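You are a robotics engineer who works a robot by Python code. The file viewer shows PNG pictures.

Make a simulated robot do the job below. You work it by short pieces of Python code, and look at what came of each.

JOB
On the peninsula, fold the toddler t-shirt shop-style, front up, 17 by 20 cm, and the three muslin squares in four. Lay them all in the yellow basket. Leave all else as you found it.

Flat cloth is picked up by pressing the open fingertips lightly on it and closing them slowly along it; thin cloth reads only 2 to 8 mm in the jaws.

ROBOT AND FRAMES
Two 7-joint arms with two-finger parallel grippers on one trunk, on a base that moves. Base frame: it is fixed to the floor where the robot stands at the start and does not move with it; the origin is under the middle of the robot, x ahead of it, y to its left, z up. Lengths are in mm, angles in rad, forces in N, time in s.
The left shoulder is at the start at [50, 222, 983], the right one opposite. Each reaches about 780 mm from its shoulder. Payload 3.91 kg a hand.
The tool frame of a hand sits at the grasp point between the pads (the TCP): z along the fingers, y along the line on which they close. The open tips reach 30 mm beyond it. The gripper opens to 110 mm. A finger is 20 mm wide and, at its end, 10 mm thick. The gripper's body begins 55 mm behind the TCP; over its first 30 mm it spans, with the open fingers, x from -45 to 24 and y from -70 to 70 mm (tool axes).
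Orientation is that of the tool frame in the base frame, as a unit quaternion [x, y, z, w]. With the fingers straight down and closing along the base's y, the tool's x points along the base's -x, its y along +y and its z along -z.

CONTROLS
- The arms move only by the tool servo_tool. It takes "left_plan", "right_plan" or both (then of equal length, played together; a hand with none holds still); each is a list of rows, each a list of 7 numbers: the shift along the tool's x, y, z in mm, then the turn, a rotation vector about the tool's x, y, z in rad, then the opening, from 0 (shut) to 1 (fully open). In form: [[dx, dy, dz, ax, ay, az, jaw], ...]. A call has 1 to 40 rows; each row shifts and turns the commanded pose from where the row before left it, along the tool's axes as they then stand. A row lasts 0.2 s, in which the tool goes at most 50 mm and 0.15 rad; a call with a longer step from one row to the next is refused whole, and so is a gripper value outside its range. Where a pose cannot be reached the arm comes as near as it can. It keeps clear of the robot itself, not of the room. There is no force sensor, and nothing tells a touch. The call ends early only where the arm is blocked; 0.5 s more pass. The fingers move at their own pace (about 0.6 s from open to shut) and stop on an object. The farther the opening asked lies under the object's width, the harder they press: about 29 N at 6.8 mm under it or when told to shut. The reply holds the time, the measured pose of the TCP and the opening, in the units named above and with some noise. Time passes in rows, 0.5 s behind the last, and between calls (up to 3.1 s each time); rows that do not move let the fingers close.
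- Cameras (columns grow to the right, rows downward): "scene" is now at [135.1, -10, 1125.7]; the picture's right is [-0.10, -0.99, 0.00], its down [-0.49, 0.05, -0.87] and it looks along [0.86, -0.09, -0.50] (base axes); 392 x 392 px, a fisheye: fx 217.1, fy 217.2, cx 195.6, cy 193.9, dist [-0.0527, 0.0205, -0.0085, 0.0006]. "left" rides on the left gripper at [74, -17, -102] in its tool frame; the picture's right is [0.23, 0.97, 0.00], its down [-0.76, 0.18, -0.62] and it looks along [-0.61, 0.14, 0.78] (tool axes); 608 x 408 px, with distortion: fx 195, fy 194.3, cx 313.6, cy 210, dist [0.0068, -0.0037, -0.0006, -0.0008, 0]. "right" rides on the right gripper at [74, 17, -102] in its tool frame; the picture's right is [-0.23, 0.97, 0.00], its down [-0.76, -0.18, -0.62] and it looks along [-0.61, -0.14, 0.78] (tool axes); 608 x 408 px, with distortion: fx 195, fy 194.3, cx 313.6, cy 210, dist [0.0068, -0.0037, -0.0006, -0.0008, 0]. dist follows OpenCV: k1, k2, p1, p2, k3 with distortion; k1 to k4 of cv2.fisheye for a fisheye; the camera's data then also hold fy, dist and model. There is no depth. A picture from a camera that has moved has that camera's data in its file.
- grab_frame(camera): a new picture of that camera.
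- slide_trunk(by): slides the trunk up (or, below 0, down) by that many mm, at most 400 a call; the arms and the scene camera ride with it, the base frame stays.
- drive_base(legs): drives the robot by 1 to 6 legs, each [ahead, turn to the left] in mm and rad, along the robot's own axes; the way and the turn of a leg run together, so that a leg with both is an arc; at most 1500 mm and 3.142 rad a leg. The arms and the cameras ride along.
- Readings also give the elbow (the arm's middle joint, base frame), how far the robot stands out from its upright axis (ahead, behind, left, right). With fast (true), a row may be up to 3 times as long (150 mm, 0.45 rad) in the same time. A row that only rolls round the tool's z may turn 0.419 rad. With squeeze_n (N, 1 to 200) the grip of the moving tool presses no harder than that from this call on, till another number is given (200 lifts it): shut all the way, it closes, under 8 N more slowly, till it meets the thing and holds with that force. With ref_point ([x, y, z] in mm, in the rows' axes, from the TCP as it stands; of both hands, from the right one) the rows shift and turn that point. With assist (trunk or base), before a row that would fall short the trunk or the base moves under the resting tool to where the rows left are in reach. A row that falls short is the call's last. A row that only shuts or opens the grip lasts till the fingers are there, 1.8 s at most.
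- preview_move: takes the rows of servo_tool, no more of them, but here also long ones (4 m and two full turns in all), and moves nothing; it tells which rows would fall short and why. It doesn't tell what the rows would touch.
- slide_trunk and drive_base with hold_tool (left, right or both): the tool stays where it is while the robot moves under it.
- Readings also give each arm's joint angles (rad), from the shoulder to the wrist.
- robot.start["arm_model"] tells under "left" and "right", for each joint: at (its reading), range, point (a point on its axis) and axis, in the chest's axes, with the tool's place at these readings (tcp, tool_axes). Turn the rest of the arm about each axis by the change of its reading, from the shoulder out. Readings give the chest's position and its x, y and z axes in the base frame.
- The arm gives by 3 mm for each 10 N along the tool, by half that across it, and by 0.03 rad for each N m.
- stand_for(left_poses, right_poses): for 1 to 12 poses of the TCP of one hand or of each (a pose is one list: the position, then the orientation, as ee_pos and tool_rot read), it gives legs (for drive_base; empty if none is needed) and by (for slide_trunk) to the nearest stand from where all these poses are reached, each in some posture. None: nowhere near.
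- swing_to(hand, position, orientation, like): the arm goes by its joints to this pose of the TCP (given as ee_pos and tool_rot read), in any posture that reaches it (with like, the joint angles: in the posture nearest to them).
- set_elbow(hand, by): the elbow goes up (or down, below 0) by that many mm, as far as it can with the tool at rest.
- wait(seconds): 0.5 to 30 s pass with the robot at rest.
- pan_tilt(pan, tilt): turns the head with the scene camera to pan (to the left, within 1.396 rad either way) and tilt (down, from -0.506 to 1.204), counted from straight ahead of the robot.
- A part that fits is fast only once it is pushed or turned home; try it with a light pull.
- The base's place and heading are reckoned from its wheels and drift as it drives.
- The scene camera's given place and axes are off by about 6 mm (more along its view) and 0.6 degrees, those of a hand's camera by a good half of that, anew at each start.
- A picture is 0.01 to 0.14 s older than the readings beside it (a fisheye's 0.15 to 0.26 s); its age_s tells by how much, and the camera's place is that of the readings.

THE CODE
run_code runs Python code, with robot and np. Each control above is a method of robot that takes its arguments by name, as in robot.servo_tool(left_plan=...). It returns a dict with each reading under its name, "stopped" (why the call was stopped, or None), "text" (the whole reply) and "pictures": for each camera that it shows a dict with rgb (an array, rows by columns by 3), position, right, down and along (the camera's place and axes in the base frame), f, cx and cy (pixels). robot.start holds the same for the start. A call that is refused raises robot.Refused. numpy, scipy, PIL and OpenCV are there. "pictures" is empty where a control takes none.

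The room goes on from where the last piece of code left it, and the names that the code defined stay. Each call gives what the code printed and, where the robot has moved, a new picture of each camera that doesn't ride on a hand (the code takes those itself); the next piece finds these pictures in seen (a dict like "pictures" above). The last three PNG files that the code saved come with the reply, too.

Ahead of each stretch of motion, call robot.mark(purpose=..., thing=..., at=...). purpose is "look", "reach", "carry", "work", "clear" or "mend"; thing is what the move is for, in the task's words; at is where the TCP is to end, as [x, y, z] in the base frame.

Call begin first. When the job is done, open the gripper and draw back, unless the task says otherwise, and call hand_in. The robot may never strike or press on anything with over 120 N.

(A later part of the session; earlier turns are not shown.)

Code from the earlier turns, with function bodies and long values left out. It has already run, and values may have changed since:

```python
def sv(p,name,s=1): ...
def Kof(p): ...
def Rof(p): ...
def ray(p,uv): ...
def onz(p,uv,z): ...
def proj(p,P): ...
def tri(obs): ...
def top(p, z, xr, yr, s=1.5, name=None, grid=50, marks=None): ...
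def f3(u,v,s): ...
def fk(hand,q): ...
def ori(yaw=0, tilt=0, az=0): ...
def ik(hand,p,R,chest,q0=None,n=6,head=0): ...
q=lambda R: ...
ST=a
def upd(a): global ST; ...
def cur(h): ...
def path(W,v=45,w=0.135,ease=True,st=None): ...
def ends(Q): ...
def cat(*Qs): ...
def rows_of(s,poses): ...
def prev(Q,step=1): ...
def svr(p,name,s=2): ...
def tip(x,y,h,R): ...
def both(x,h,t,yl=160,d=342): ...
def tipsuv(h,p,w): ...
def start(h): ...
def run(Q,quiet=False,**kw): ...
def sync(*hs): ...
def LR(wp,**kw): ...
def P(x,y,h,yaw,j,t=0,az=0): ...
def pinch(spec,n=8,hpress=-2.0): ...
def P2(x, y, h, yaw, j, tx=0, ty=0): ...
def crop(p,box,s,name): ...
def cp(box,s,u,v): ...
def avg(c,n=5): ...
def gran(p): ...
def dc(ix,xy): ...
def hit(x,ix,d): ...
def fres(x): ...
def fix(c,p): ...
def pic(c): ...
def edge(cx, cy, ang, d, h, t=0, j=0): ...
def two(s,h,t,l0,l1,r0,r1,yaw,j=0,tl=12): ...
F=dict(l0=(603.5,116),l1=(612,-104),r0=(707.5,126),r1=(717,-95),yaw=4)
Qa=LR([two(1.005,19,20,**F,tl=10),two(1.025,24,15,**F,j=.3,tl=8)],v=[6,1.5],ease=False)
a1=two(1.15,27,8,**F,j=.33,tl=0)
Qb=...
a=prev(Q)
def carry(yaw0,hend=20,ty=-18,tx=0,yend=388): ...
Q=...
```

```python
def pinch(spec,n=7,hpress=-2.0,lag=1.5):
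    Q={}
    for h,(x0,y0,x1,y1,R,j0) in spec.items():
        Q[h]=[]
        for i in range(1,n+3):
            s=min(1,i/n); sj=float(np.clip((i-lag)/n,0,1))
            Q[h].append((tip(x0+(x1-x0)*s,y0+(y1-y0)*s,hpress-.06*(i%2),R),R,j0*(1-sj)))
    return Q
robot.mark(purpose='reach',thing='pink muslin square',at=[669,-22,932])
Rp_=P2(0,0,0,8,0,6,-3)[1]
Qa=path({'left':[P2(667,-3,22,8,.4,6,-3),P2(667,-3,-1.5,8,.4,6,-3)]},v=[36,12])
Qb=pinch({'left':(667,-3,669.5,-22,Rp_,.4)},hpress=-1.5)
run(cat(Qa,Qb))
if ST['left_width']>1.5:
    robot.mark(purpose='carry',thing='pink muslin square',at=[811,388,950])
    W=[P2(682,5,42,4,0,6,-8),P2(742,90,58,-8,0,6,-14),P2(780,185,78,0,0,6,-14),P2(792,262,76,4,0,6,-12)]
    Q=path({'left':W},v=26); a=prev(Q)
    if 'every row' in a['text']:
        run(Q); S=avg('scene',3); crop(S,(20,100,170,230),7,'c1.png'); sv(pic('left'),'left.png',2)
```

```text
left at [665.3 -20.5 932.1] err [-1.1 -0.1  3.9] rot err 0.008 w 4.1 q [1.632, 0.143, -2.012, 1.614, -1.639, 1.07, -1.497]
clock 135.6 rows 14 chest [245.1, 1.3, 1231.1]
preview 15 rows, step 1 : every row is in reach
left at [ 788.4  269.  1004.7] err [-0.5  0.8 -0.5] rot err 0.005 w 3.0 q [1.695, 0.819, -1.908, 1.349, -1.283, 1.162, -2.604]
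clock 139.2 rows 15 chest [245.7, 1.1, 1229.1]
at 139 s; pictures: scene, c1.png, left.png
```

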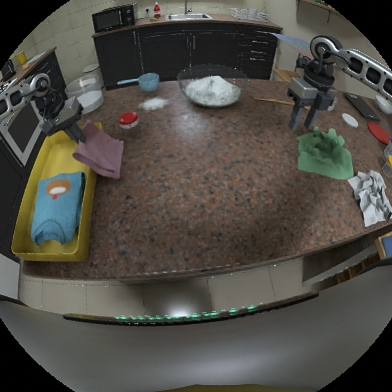

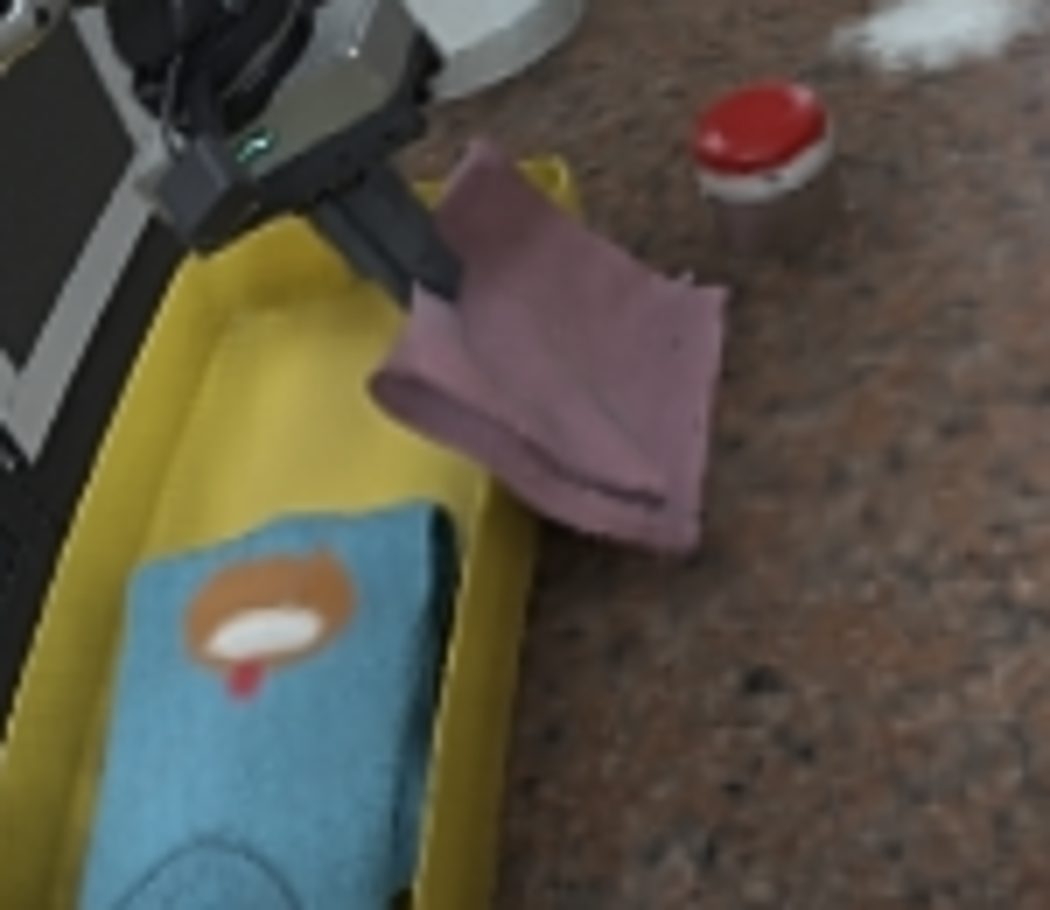

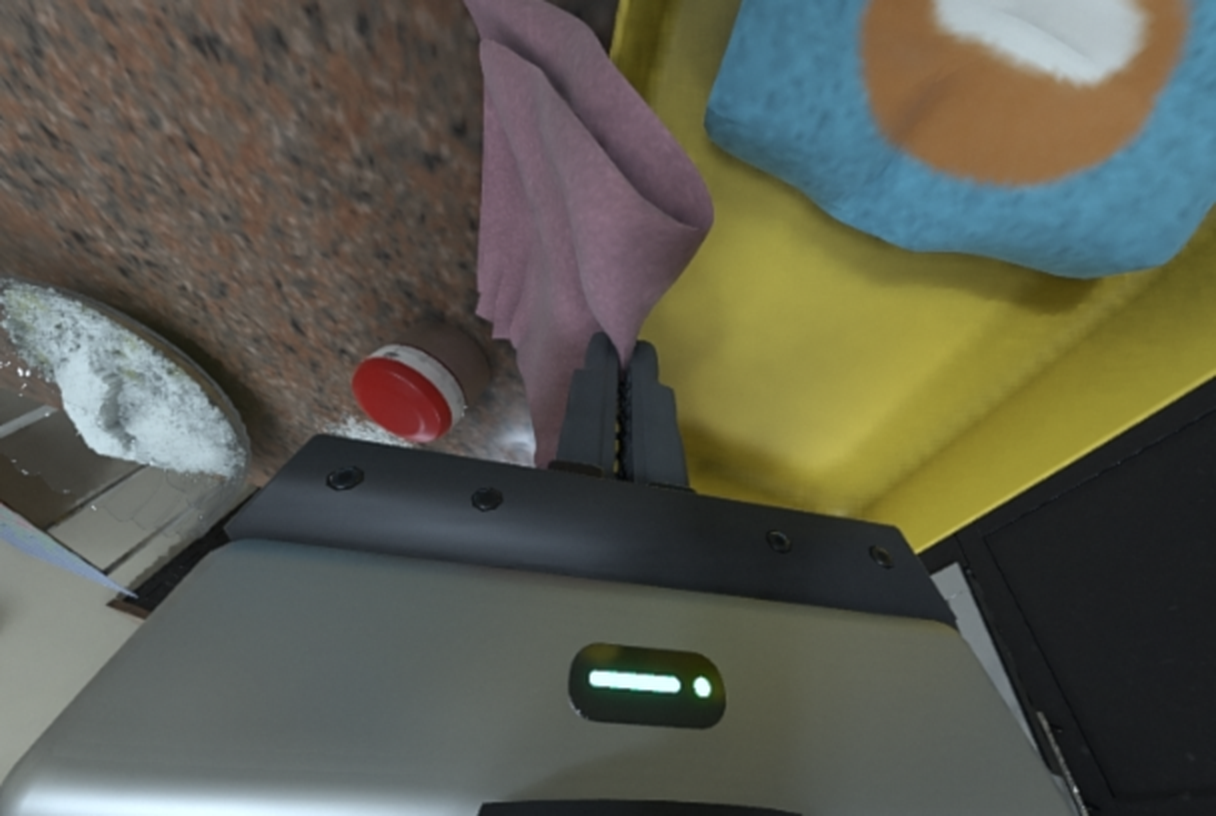

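```python
Q=path({'left':[P2(812,310,68,5,0,6,-8),P2(818,355,48,7,0,6,-5),P2(816,386,16,8,0,6,-4)]},v=20); a=prev(Q)
if 'every row' in a['text']:
    run(Q); S=avg('scene',3); crop(S,(20,100,170,230),7,'c1.png'); La=pic('left'); sv(La,'left.png',2); top(S,915,(650,950),(190,490),3,'ts.png',20)
```

```text
preview 9 rows, step 1 : every row is in reach
left at [812.4 388.1 945. ] err [-0.5  0.  -0.8] rot err 0.004 w 3.0 q [1.545, 0.798, -1.911, 0.97, -1.319, 1.155, -2.869]
clock 141.6 rows 9 chest [245.6, 1.1, 1229.1]
at 142 s; pictures: scene, c1.png, left.png, ts.png
```

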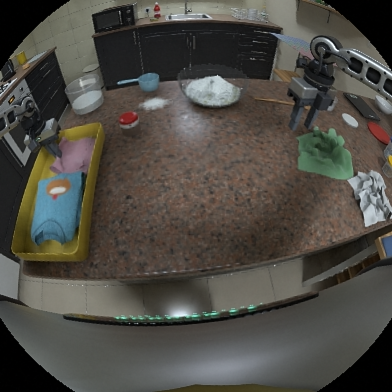

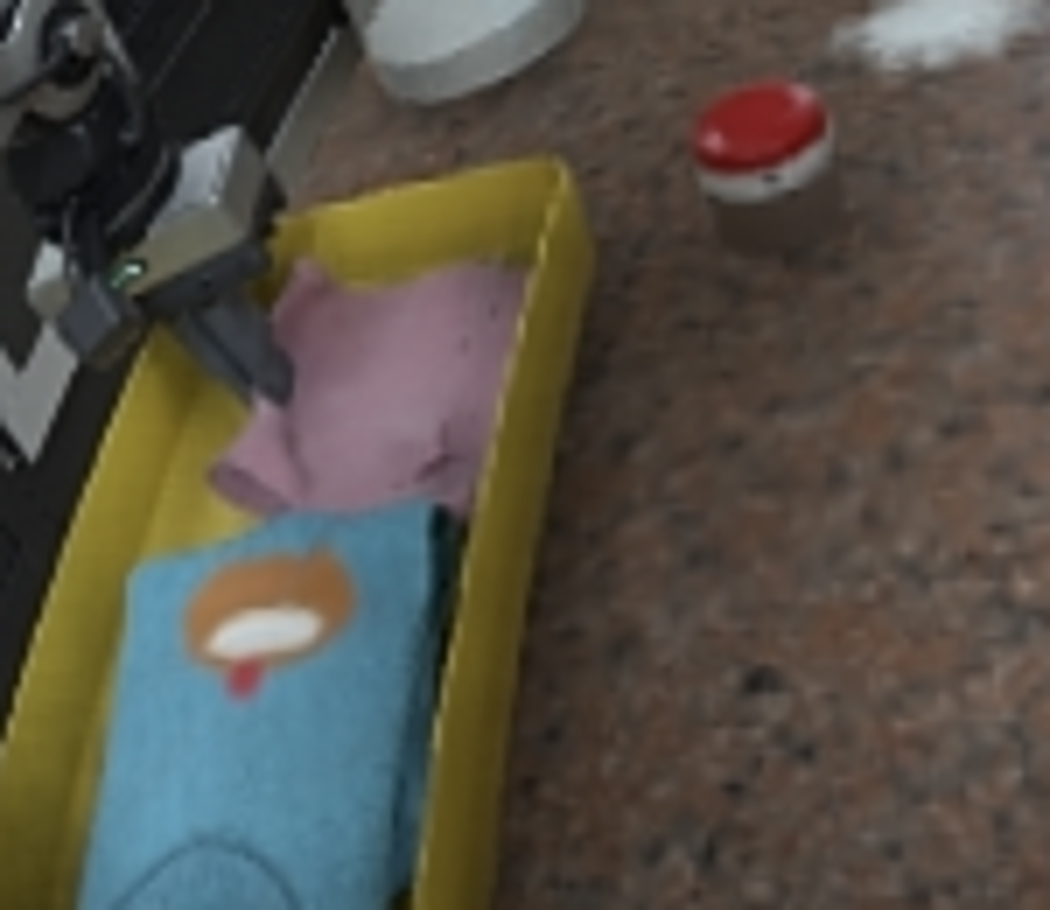

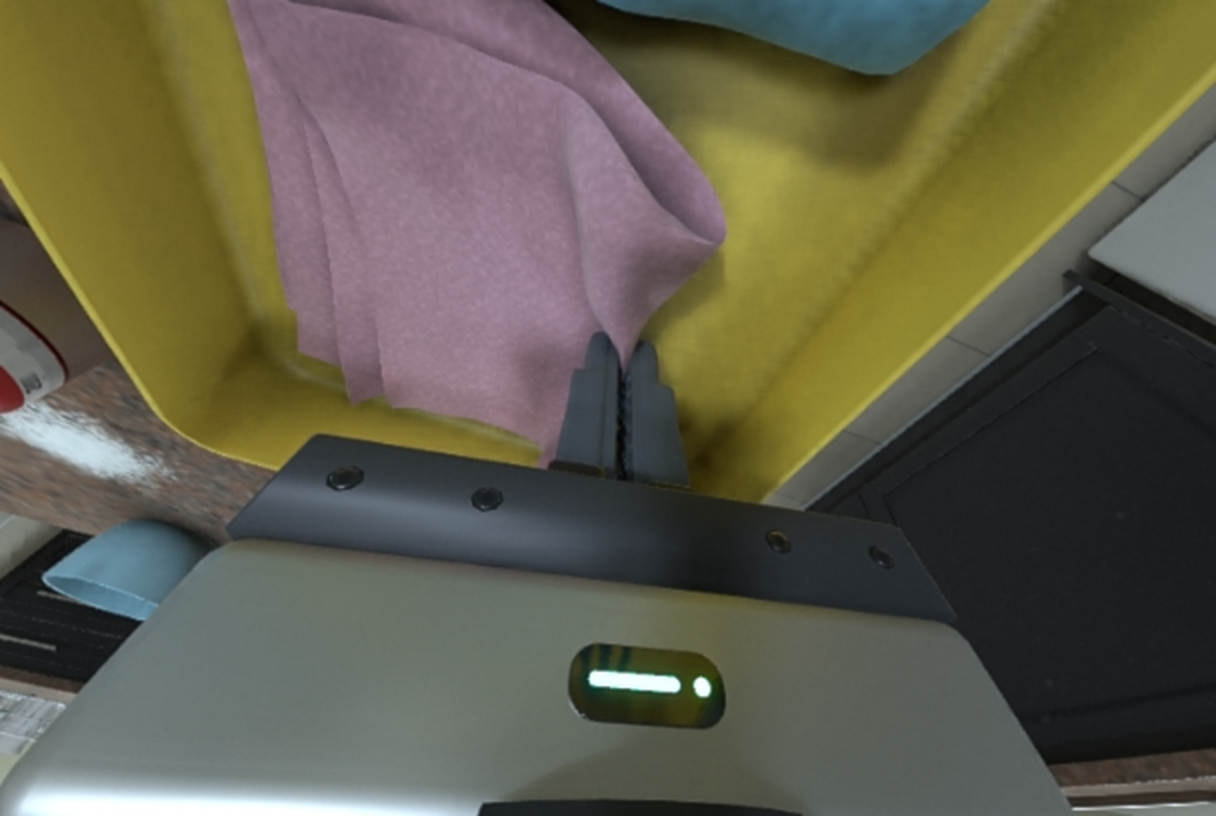

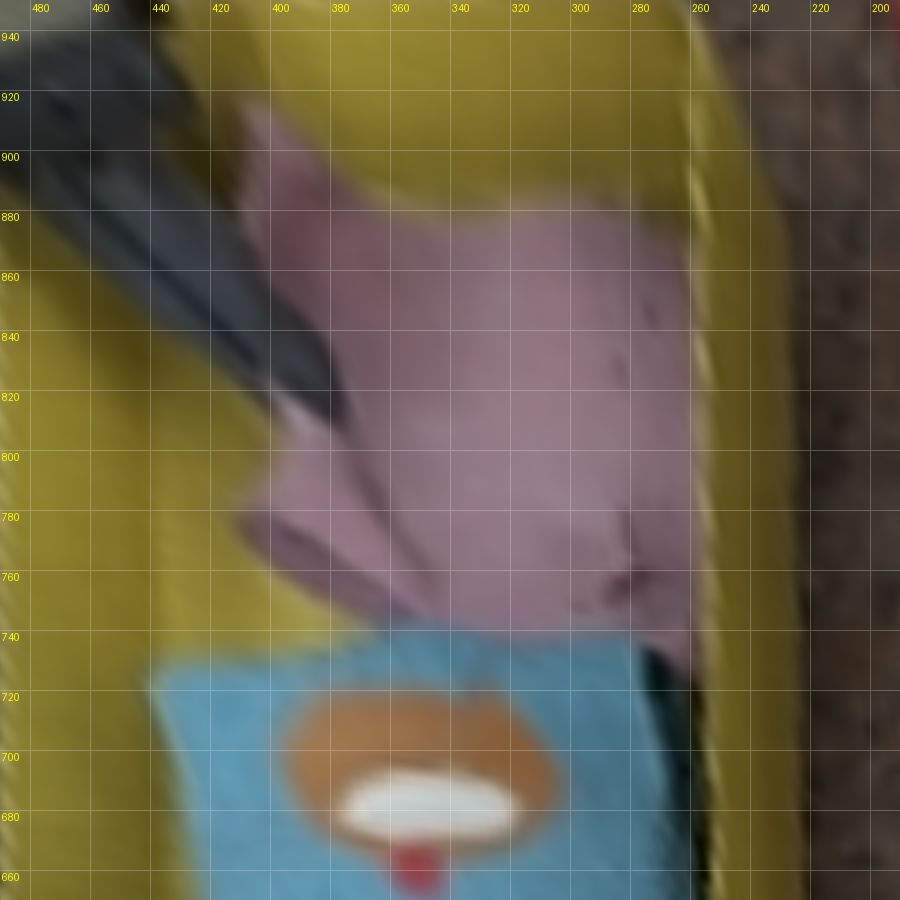

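```python
Ra=avg('right',3); top(Ra,904,(450,920),(-720,-280),2.2,'tr.png',50); top(S,904,(450,920),(-720,-280),2.2,'ts.png',50)
```

```text
at 142 s; pictures: tr.png, ts.png
```

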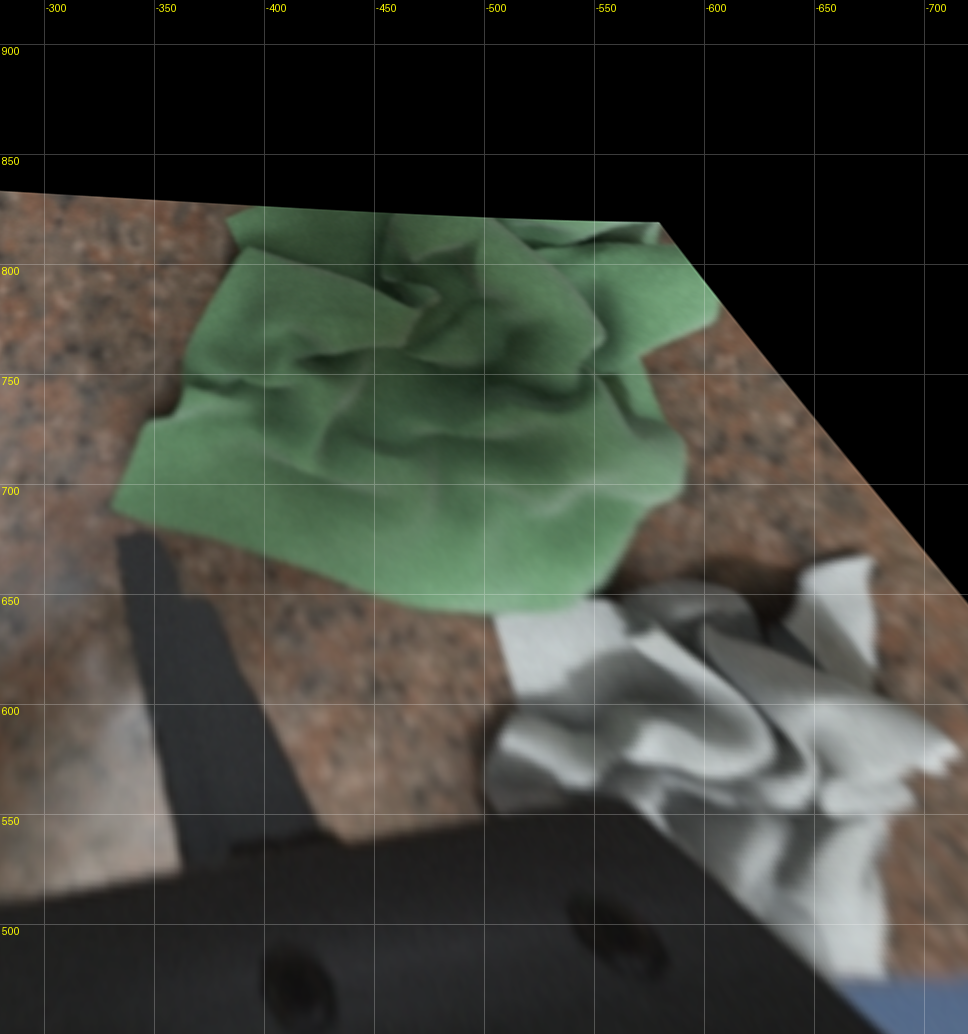

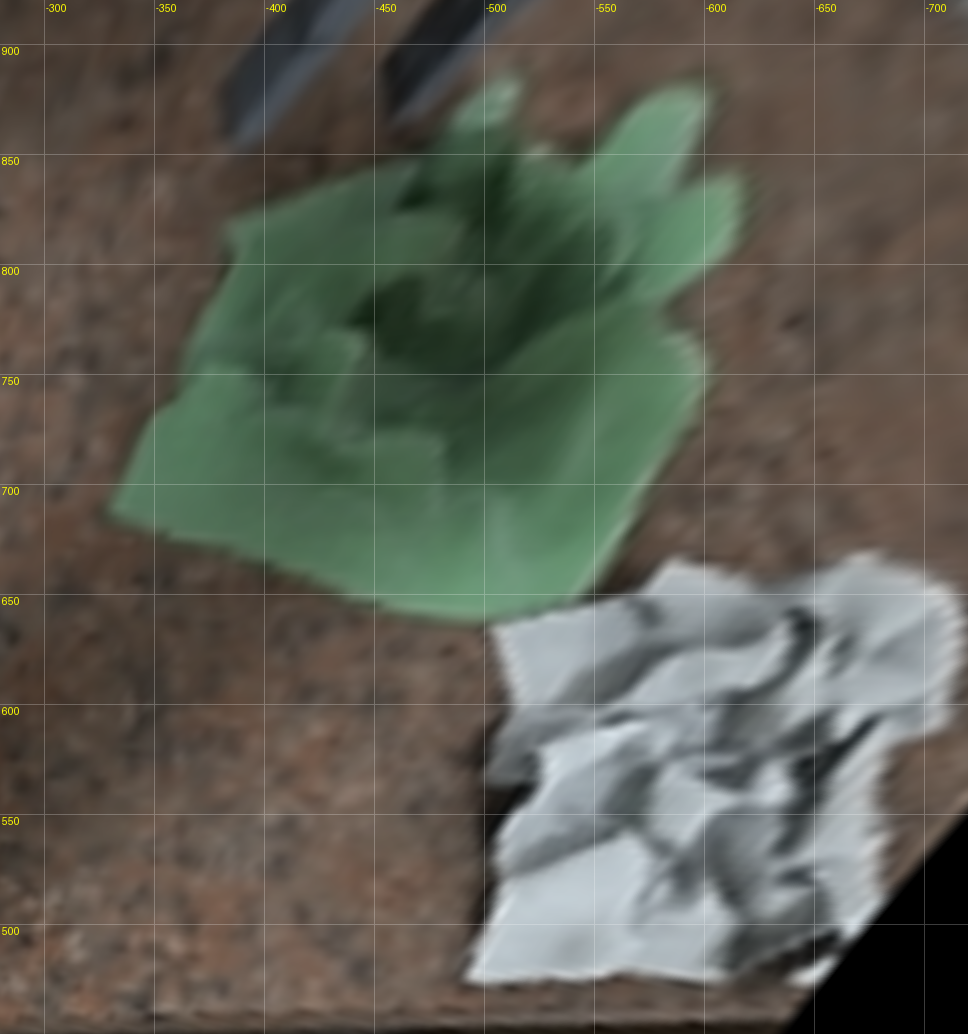

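```python
robot.mark(purpose='clear',thing='pink muslin square',at=[760,360,1080])
Qa=path({'left':[P2(816,388,17,8,.3,6,-3)]},v=.7,ease=False)
Qb=path({'left':[P2(815,402,22,8,.32,6,0),P2(812,402,65,10,.36,6,2),P2(760,370,160,40,.38,2,0)]},v=[10,24,40],st=ends(Qa))
Q=cat(Qa,Qb); n=len(Q['left'])
Qr=path({'right':[P2(699,-342,70,-192,.38)]},v=10)['right']; Qr=(Qr+[Qr[-1]]*n)[:n] if len(Qr)<=n else None
Q['right']=Qr; a=prev(Q)
if 'every row' in a['text']:
    run(Q); S=avg('scene',3); La=pic('left'); Ra=pic('right'); sv(La,'left.png',2); top(La,912,(650,950),(190,490),3,'tl.png',20); top(Ra,903,(600,800),(-450,-250),3.5,'tr.png',20)
```

```text
preview 12 rows, step 1 : every row is in reach
left at [ 758.6  370.6 1089.5] err [-0.4  0.6 -0.5] rot err 0.005 w 42.2 q [1.932, 0.944, -1.967, 1.349, -1.356, 1.492, -2.089]
right at [ 699.6 -342.6  999.9] err [ 0.6 -0.6 -0.1] rot err 0.005 w 41.4 q [1.688, 1.091, -1.855, 1.667, -1.534, 1.382, 0.775]
clock 144.6 rows 12 chest [245.6, 1.1, 1229.6]
at 145 s; pictures: scene, left.png, tl.png, tr.png
```

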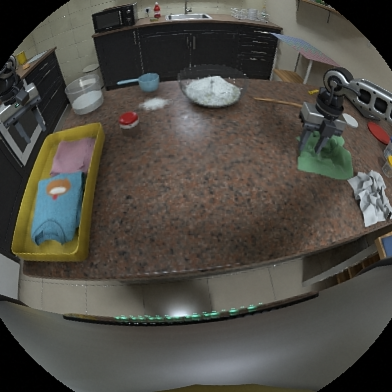

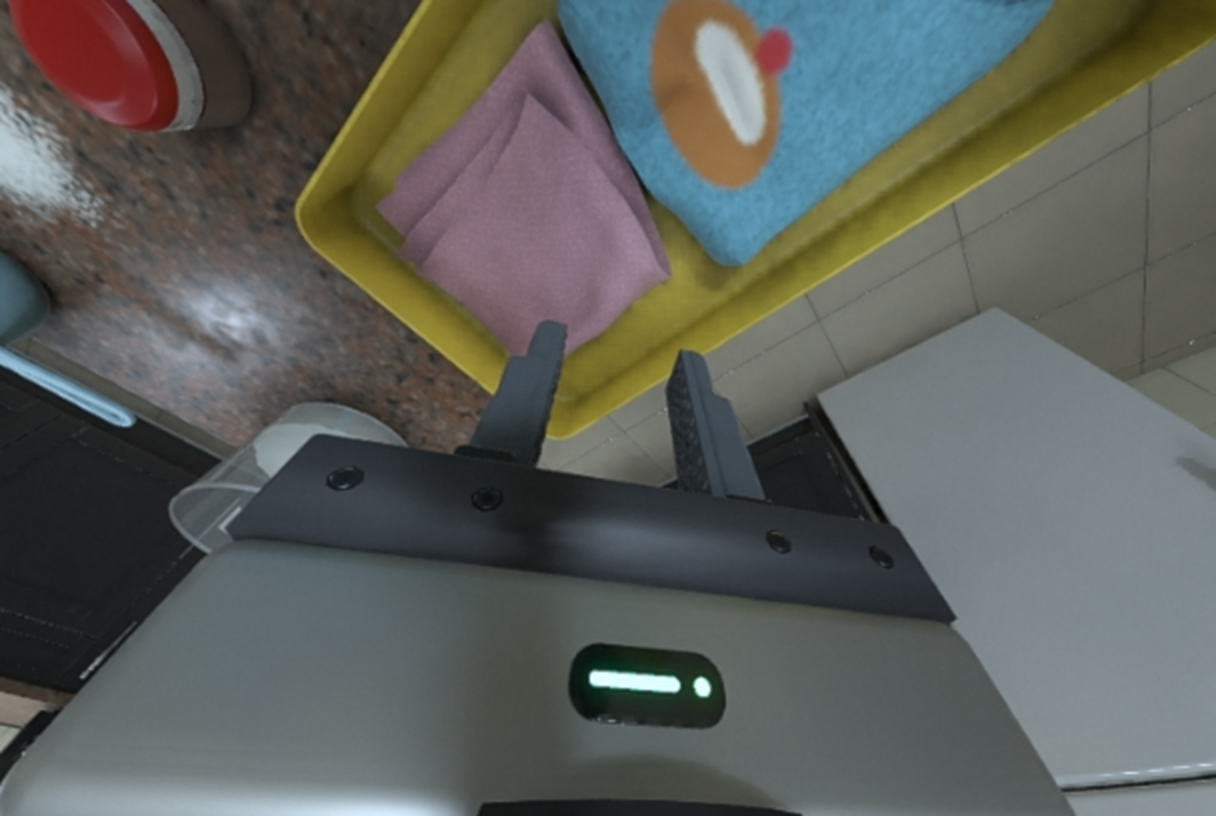

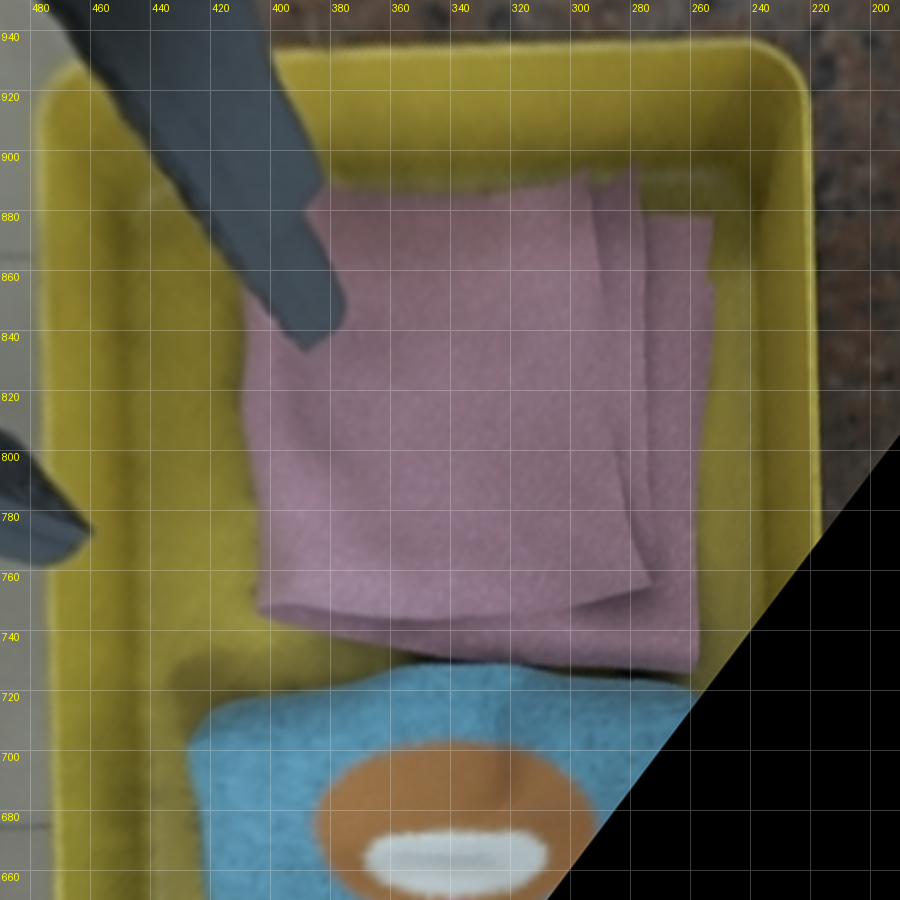

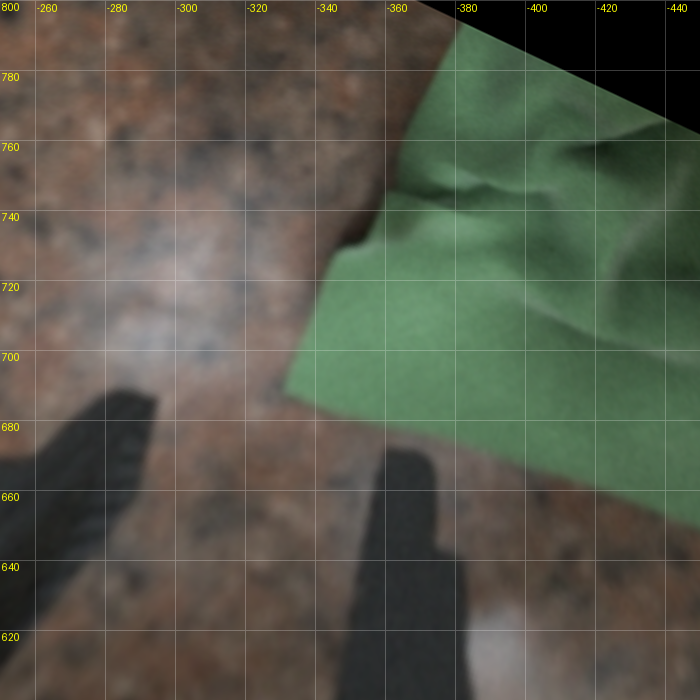

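```python
La=avg('left',4); S=avg('scene',6)
crop(La,(170,0,360,200),5,'c2.png'); crop(S,(40,120,110,185),14,'c1.png')
for z in (906,912,918): print(z,onz(La,[f3(377,209,2),f3(398,253,2),f3(417,273,2),f3(393,183,2),f3(528,94,2),f3(546,20,2),f3(671,275,2)],z)[:,:2].round().tolist())
```

```text
906 [[881.0, 253.0], [895.0, 278.0], [897.0, 294.0], [859.0, 251.0], [756.0, 272.0], [727.0, 257.0], [747.0, 406.0]]
912 [[877.0, 254.0], [891.0, 278.0], [893.0, 294.0], [855.0, 252.0], [755.0, 273.0], [727.0, 259.0], [746.0, 404.0]]
918 [[874.0, 255.0], [887.0, 279.0], [889.0, 295.0], [852.0, 253.0], [754.0, 274.0], [726.0, 260.0], [745.0, 402.0]]
at 145 s; pictures: c2.png, c1.png
```

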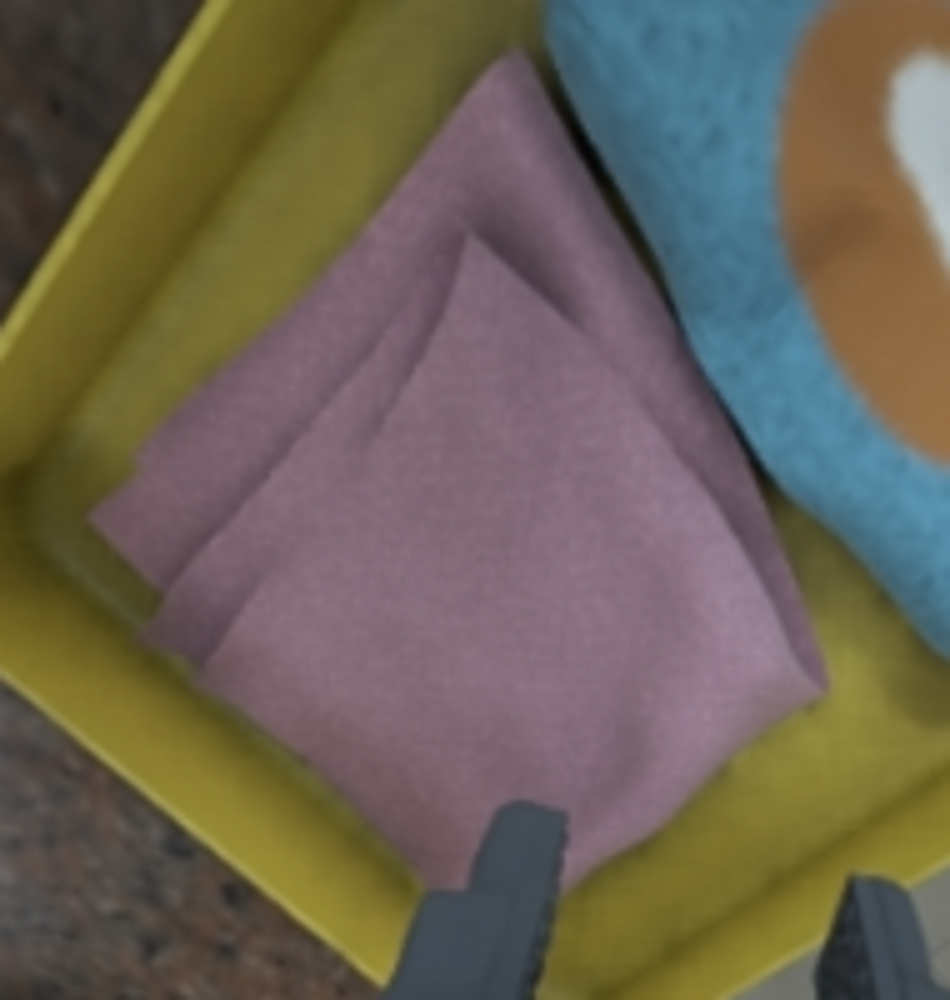

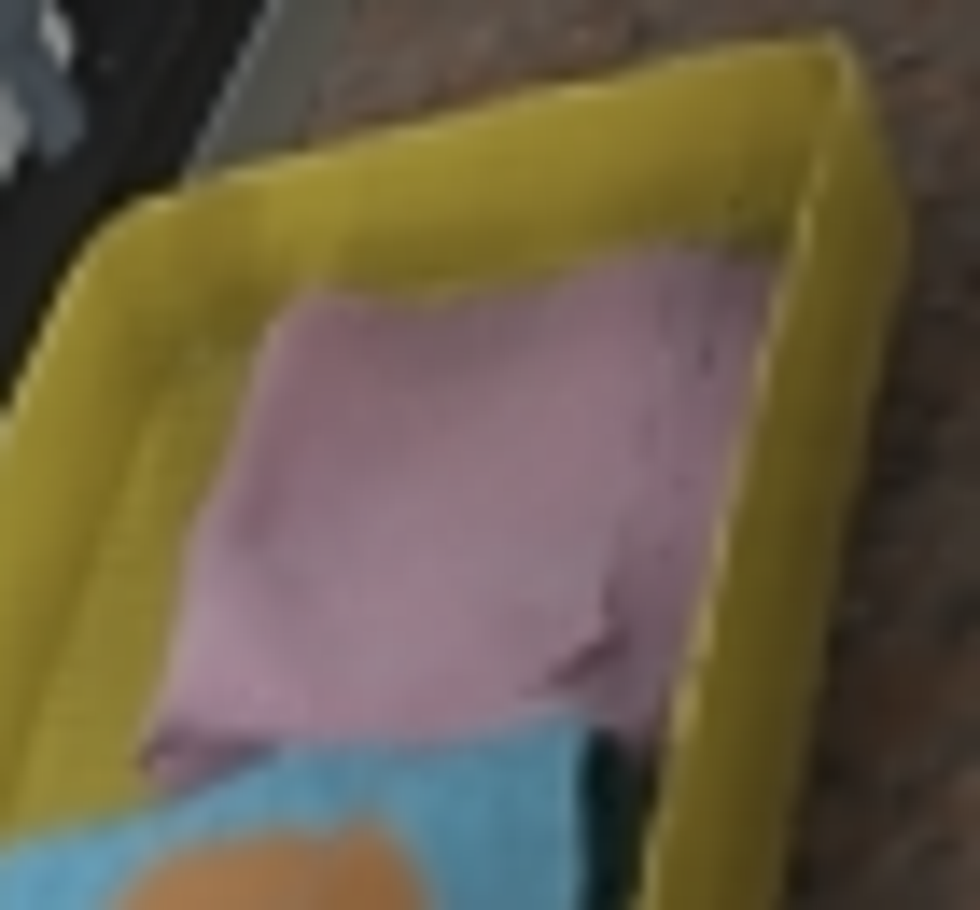

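```python
robot.mark(purpose='mend',thing='pink muslin square',at=[755,285,942])
Lb=La
Q=path({'left':[P2(764,286,62,91,.33)]}); a=prev(Q)
if 'every row' in a['text']:
    run(Q); La=avg('left',4); sv(La,'left.png',2); crop(La,(230,40,430,200),6,'c2.png')
```

```text
preview 8 rows, step 1 : every row is in reach
left at [763.3 286.4 991.1] err [-0.7  0.4 -0.9] rot err 0.005 w 36.3 q [1.763, 0.771, -2.046, 1.396, -1.361, 1.264, -0.991]
clock 146.7 rows 8 chest [245.6, 1.2, 1229.8]
at 147 s; pictures: scene, left.png, c2.png
```

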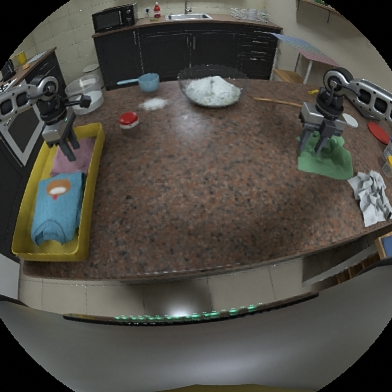

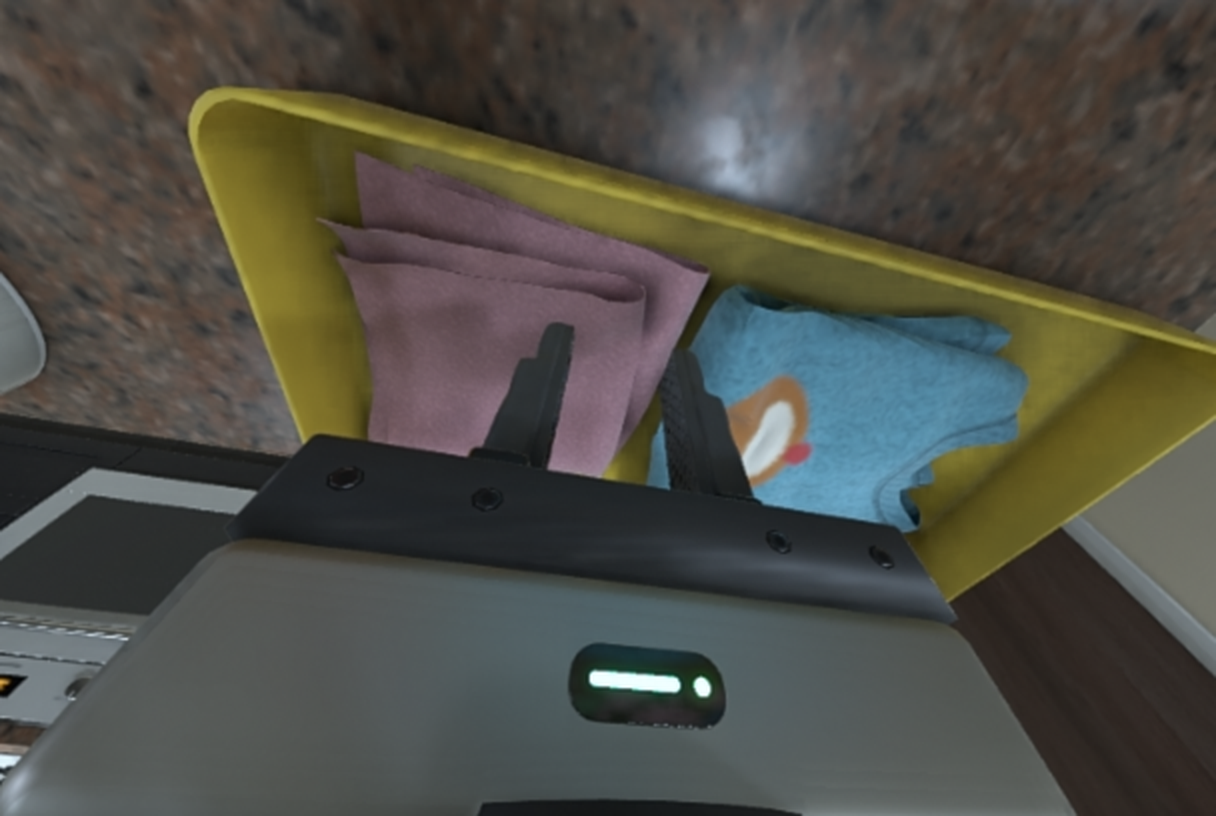

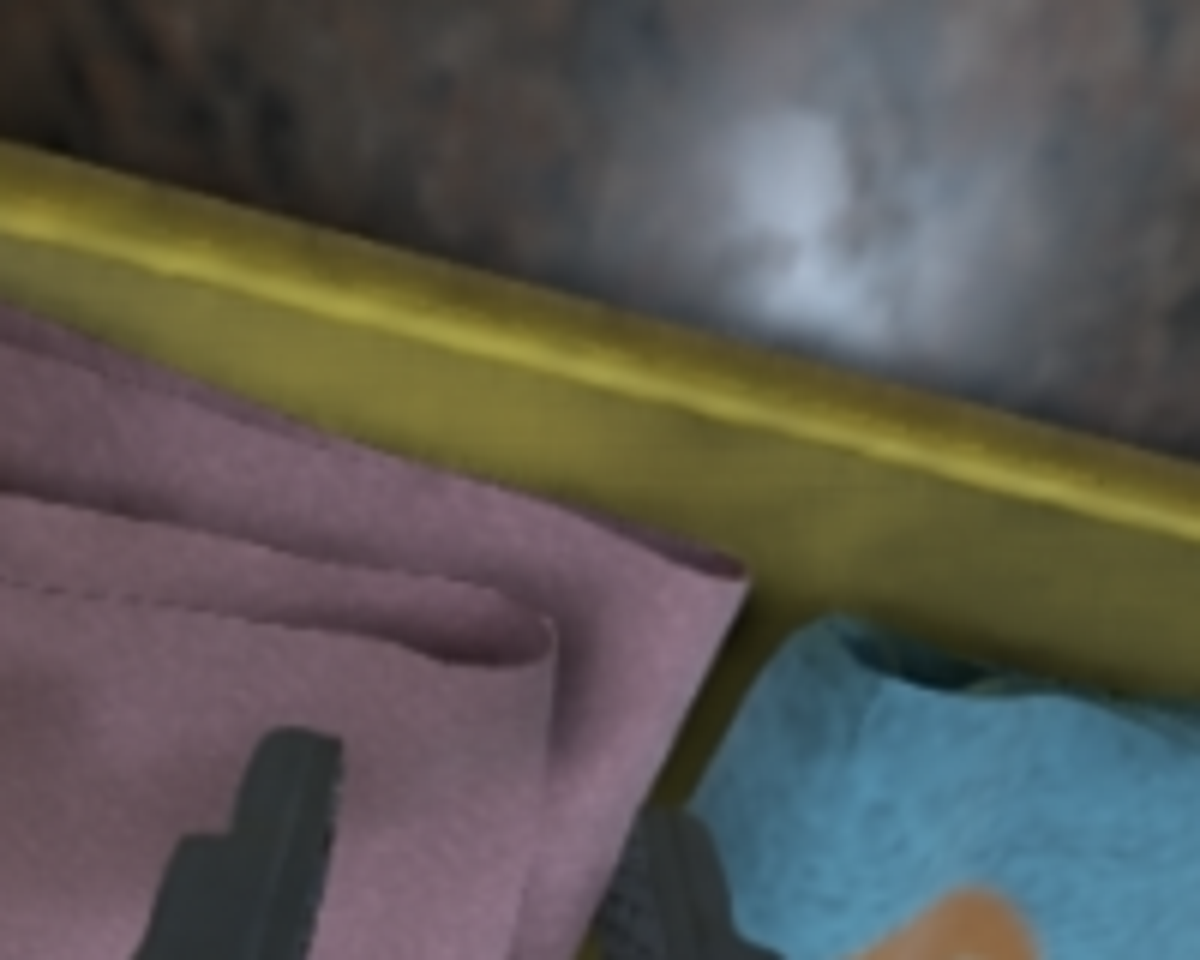

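```python
bb=(230,40); bo=(170,0)
for nm,a,b in [('top corner',cp(bb,6,553,632),cp(bo,5,472,232)),('bottom corner',cp(bb,6,748,578),cp(bo,5,518,52)),('L2',f3(357,152,2),cp(bo,5,88,517)),('L1',f3(416,166,2),cp(bo,5,138,455)),('L3',f3(316,218,2),cp(bo,5,140,635)),('L4',f3(337,255,2),cp(bo,5,190,682))]:
    X,e=tri([(La,a),(Lb,b)]); print(nm,X.round(1),np.round(e,1))
top(La,920,(690,910),(220,440),4,'tl.png',20)
```

```text
top corner [754.  273.3 914.3] [0.2 0.2]
bottom corner [726.4 258.7 911. ] [0.2 0.2]
L2 [881.4 250.9 904.6] [0.2 0.2]
L1 [859.2 250.4 902.1] [0.2 0.2]
L3 [894.4 277.7 913.9] [2.1 2.1]
L4 [893.4 293.6 911.1] [0.3 0.3]
at 147 s; pictures: tl.png
```

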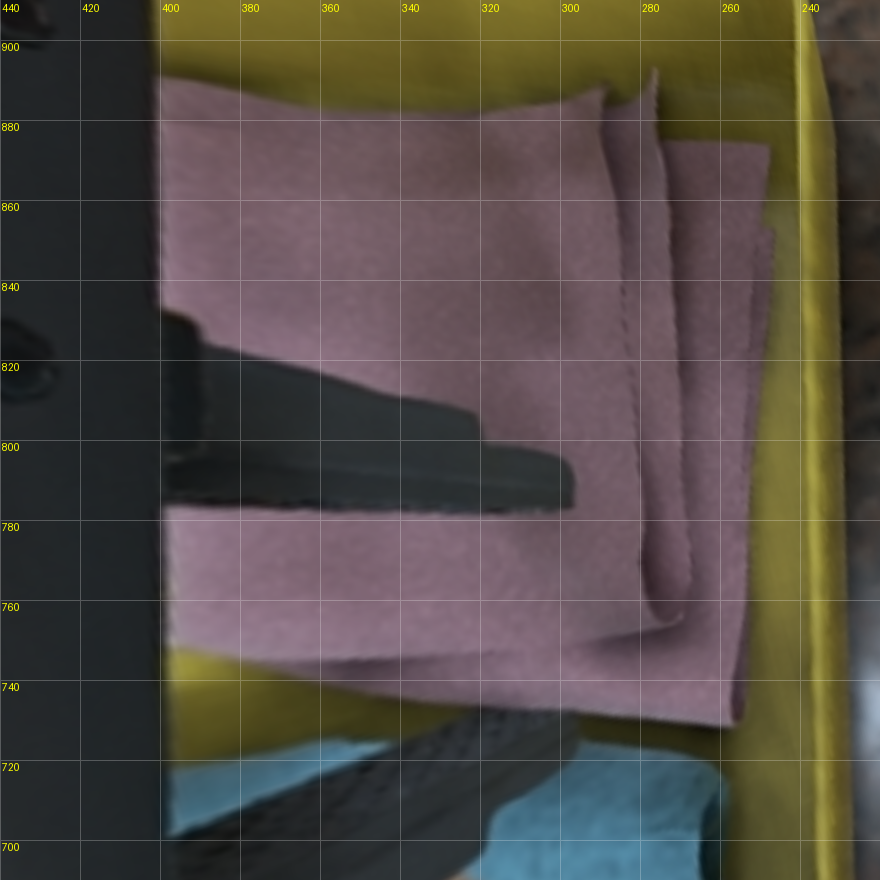

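```python
Qa=path({'left':[P2(763,290,22,93,.3),P2(763,290,8.5,93,.3)]},v=[26,8])
Qb=pinch({'left':(763,290,748,289.2,ori(93),.3)},n=6,hpress=8.5)
run(cat(Qa,Qb)); La=pic('left'); sv(La,'left.png',2)
if ST['left_width']>1.2:
    run(path({'left':[P2(747,287,20,93,0),P2(742,272,19,93,0)]},v=6)); La=pic('left'); sv(La,'left2.png',2); top(La,910,(690,910),(220,440),4,'tl.png',20)
```

```text
left at [747.4 289.7 938. ] err [-0.6  0.5 -0.5] rot err 0.004 w 2.2 q [1.691, 0.785, -2.107, 1.436, -1.414, 1.138, -0.929]
clock 150.1 rows 13 chest [245.5, 1.1, 1228.9]
left at [740.9 272.2 948.1] err [-1.1  0.2 -0.9] rot err 0.005 w 2.2 q [1.716, 0.777, -2.1, 1.496, -1.424, 1.155, -0.862]
clock 151.6 rows 6 chest [245.5, 1.1, 1229.0]
at 152 s; pictures: scene, left.png, left2.png, tl.png
```

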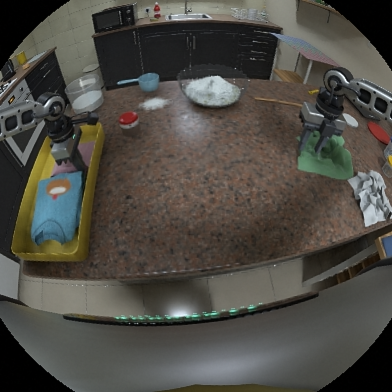

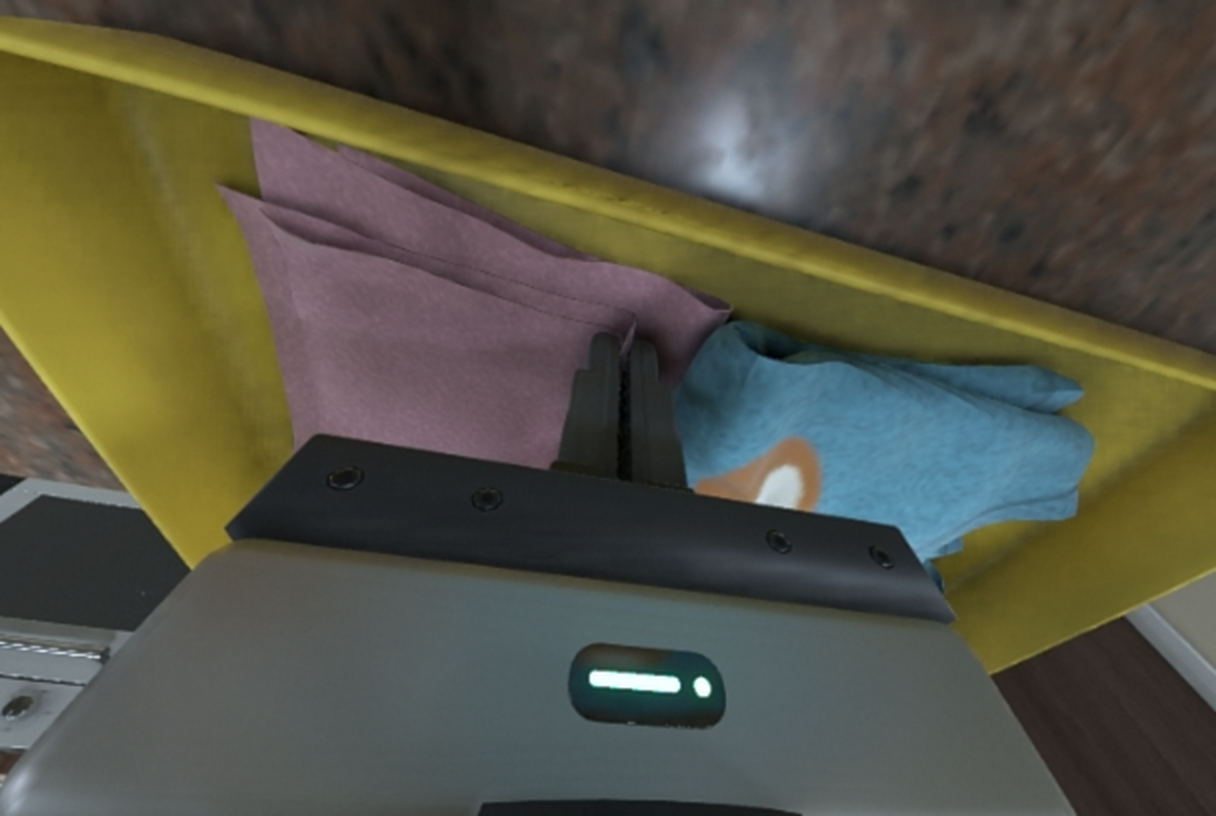

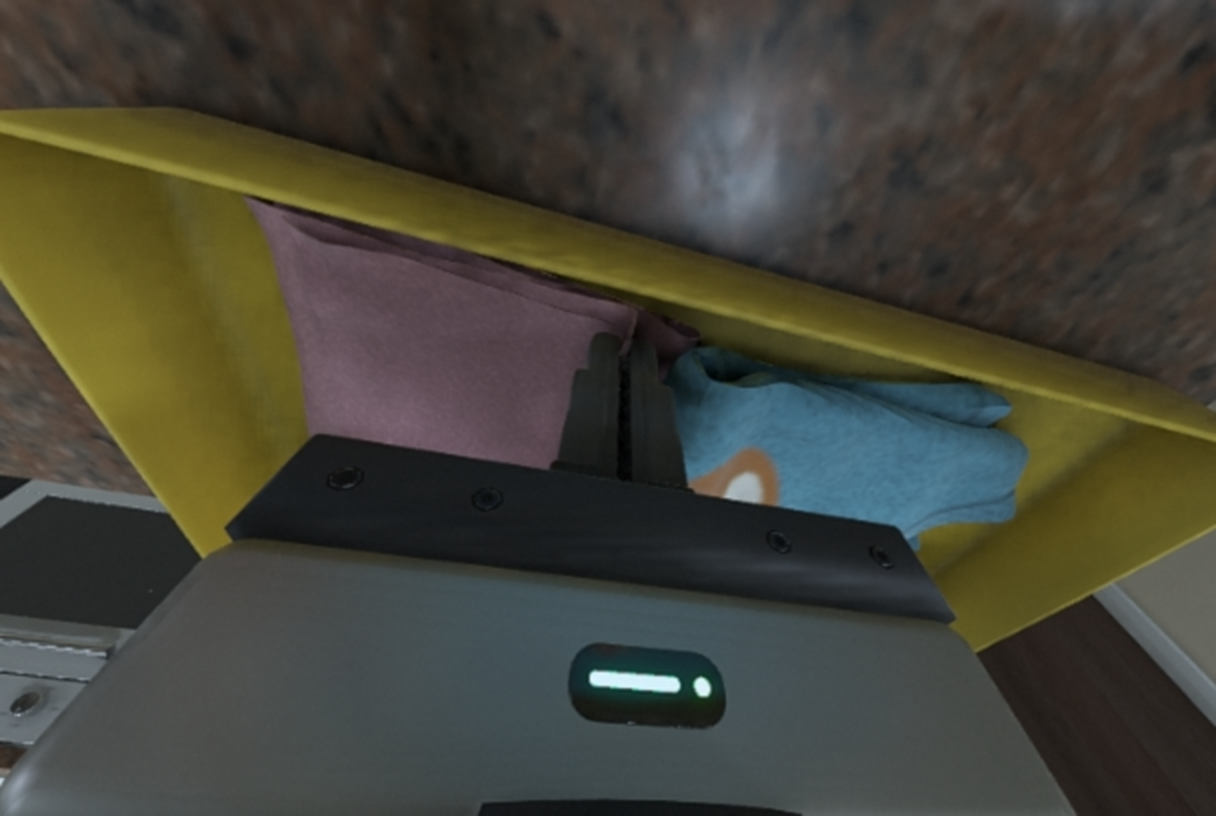

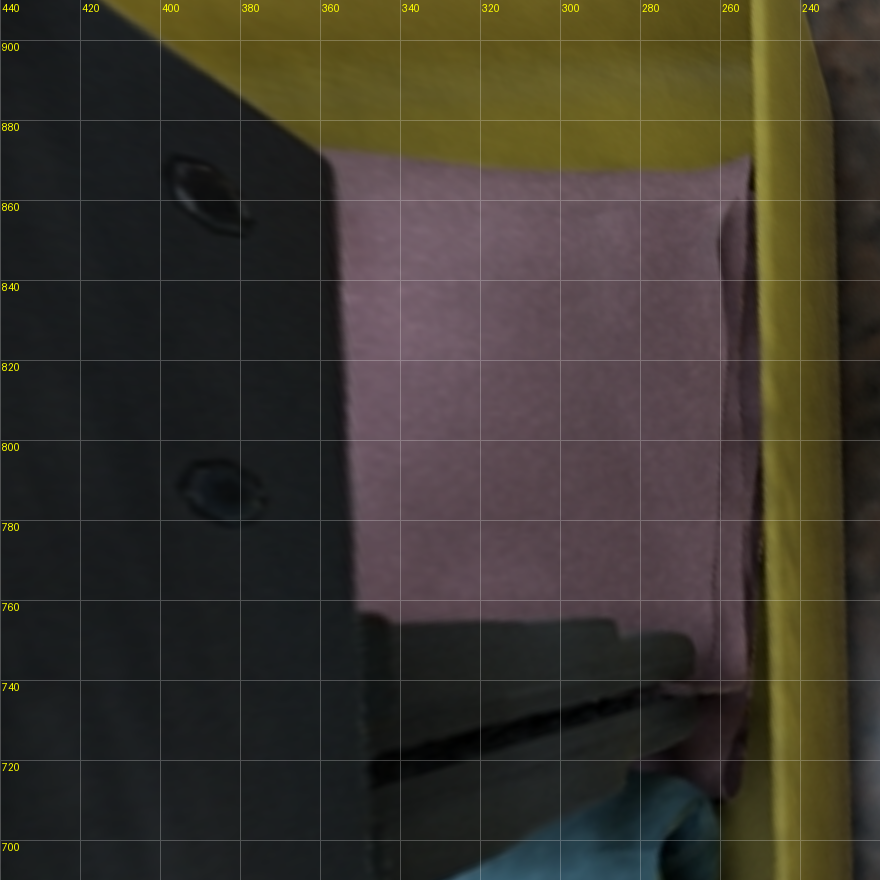

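```python
robot.mark(purpose='clear',thing='pink muslin square',at=[740,330,1070])
Qa=path({'left':[P2(745,272,19,93,.2)]},v=1.5,ease=False)
Qb=path({'left':[P2(744,274,60,93,.26),P2(770,350,150,93,.38)]},v=[20,40],st=ends(Qa))
run(cat(Qa,Qb)); La=avg('left',3); sv(La,'left.png',2); top(La,910,(490,930),(200,470),2.4,'tl.png',50)
```

```text
left at [ 769.6  350.7 1079.6] err [-0.4  0.7 -0.4] rot err 0.008 w 42.2 q [1.927, 0.855, -2.025, 1.283, -1.292, 1.47, -1.157]
clock 154.2 rows 9 chest [245.5, 1.1, 1229.3]
at 154 s; pictures: scene, left.png, tl.png
```

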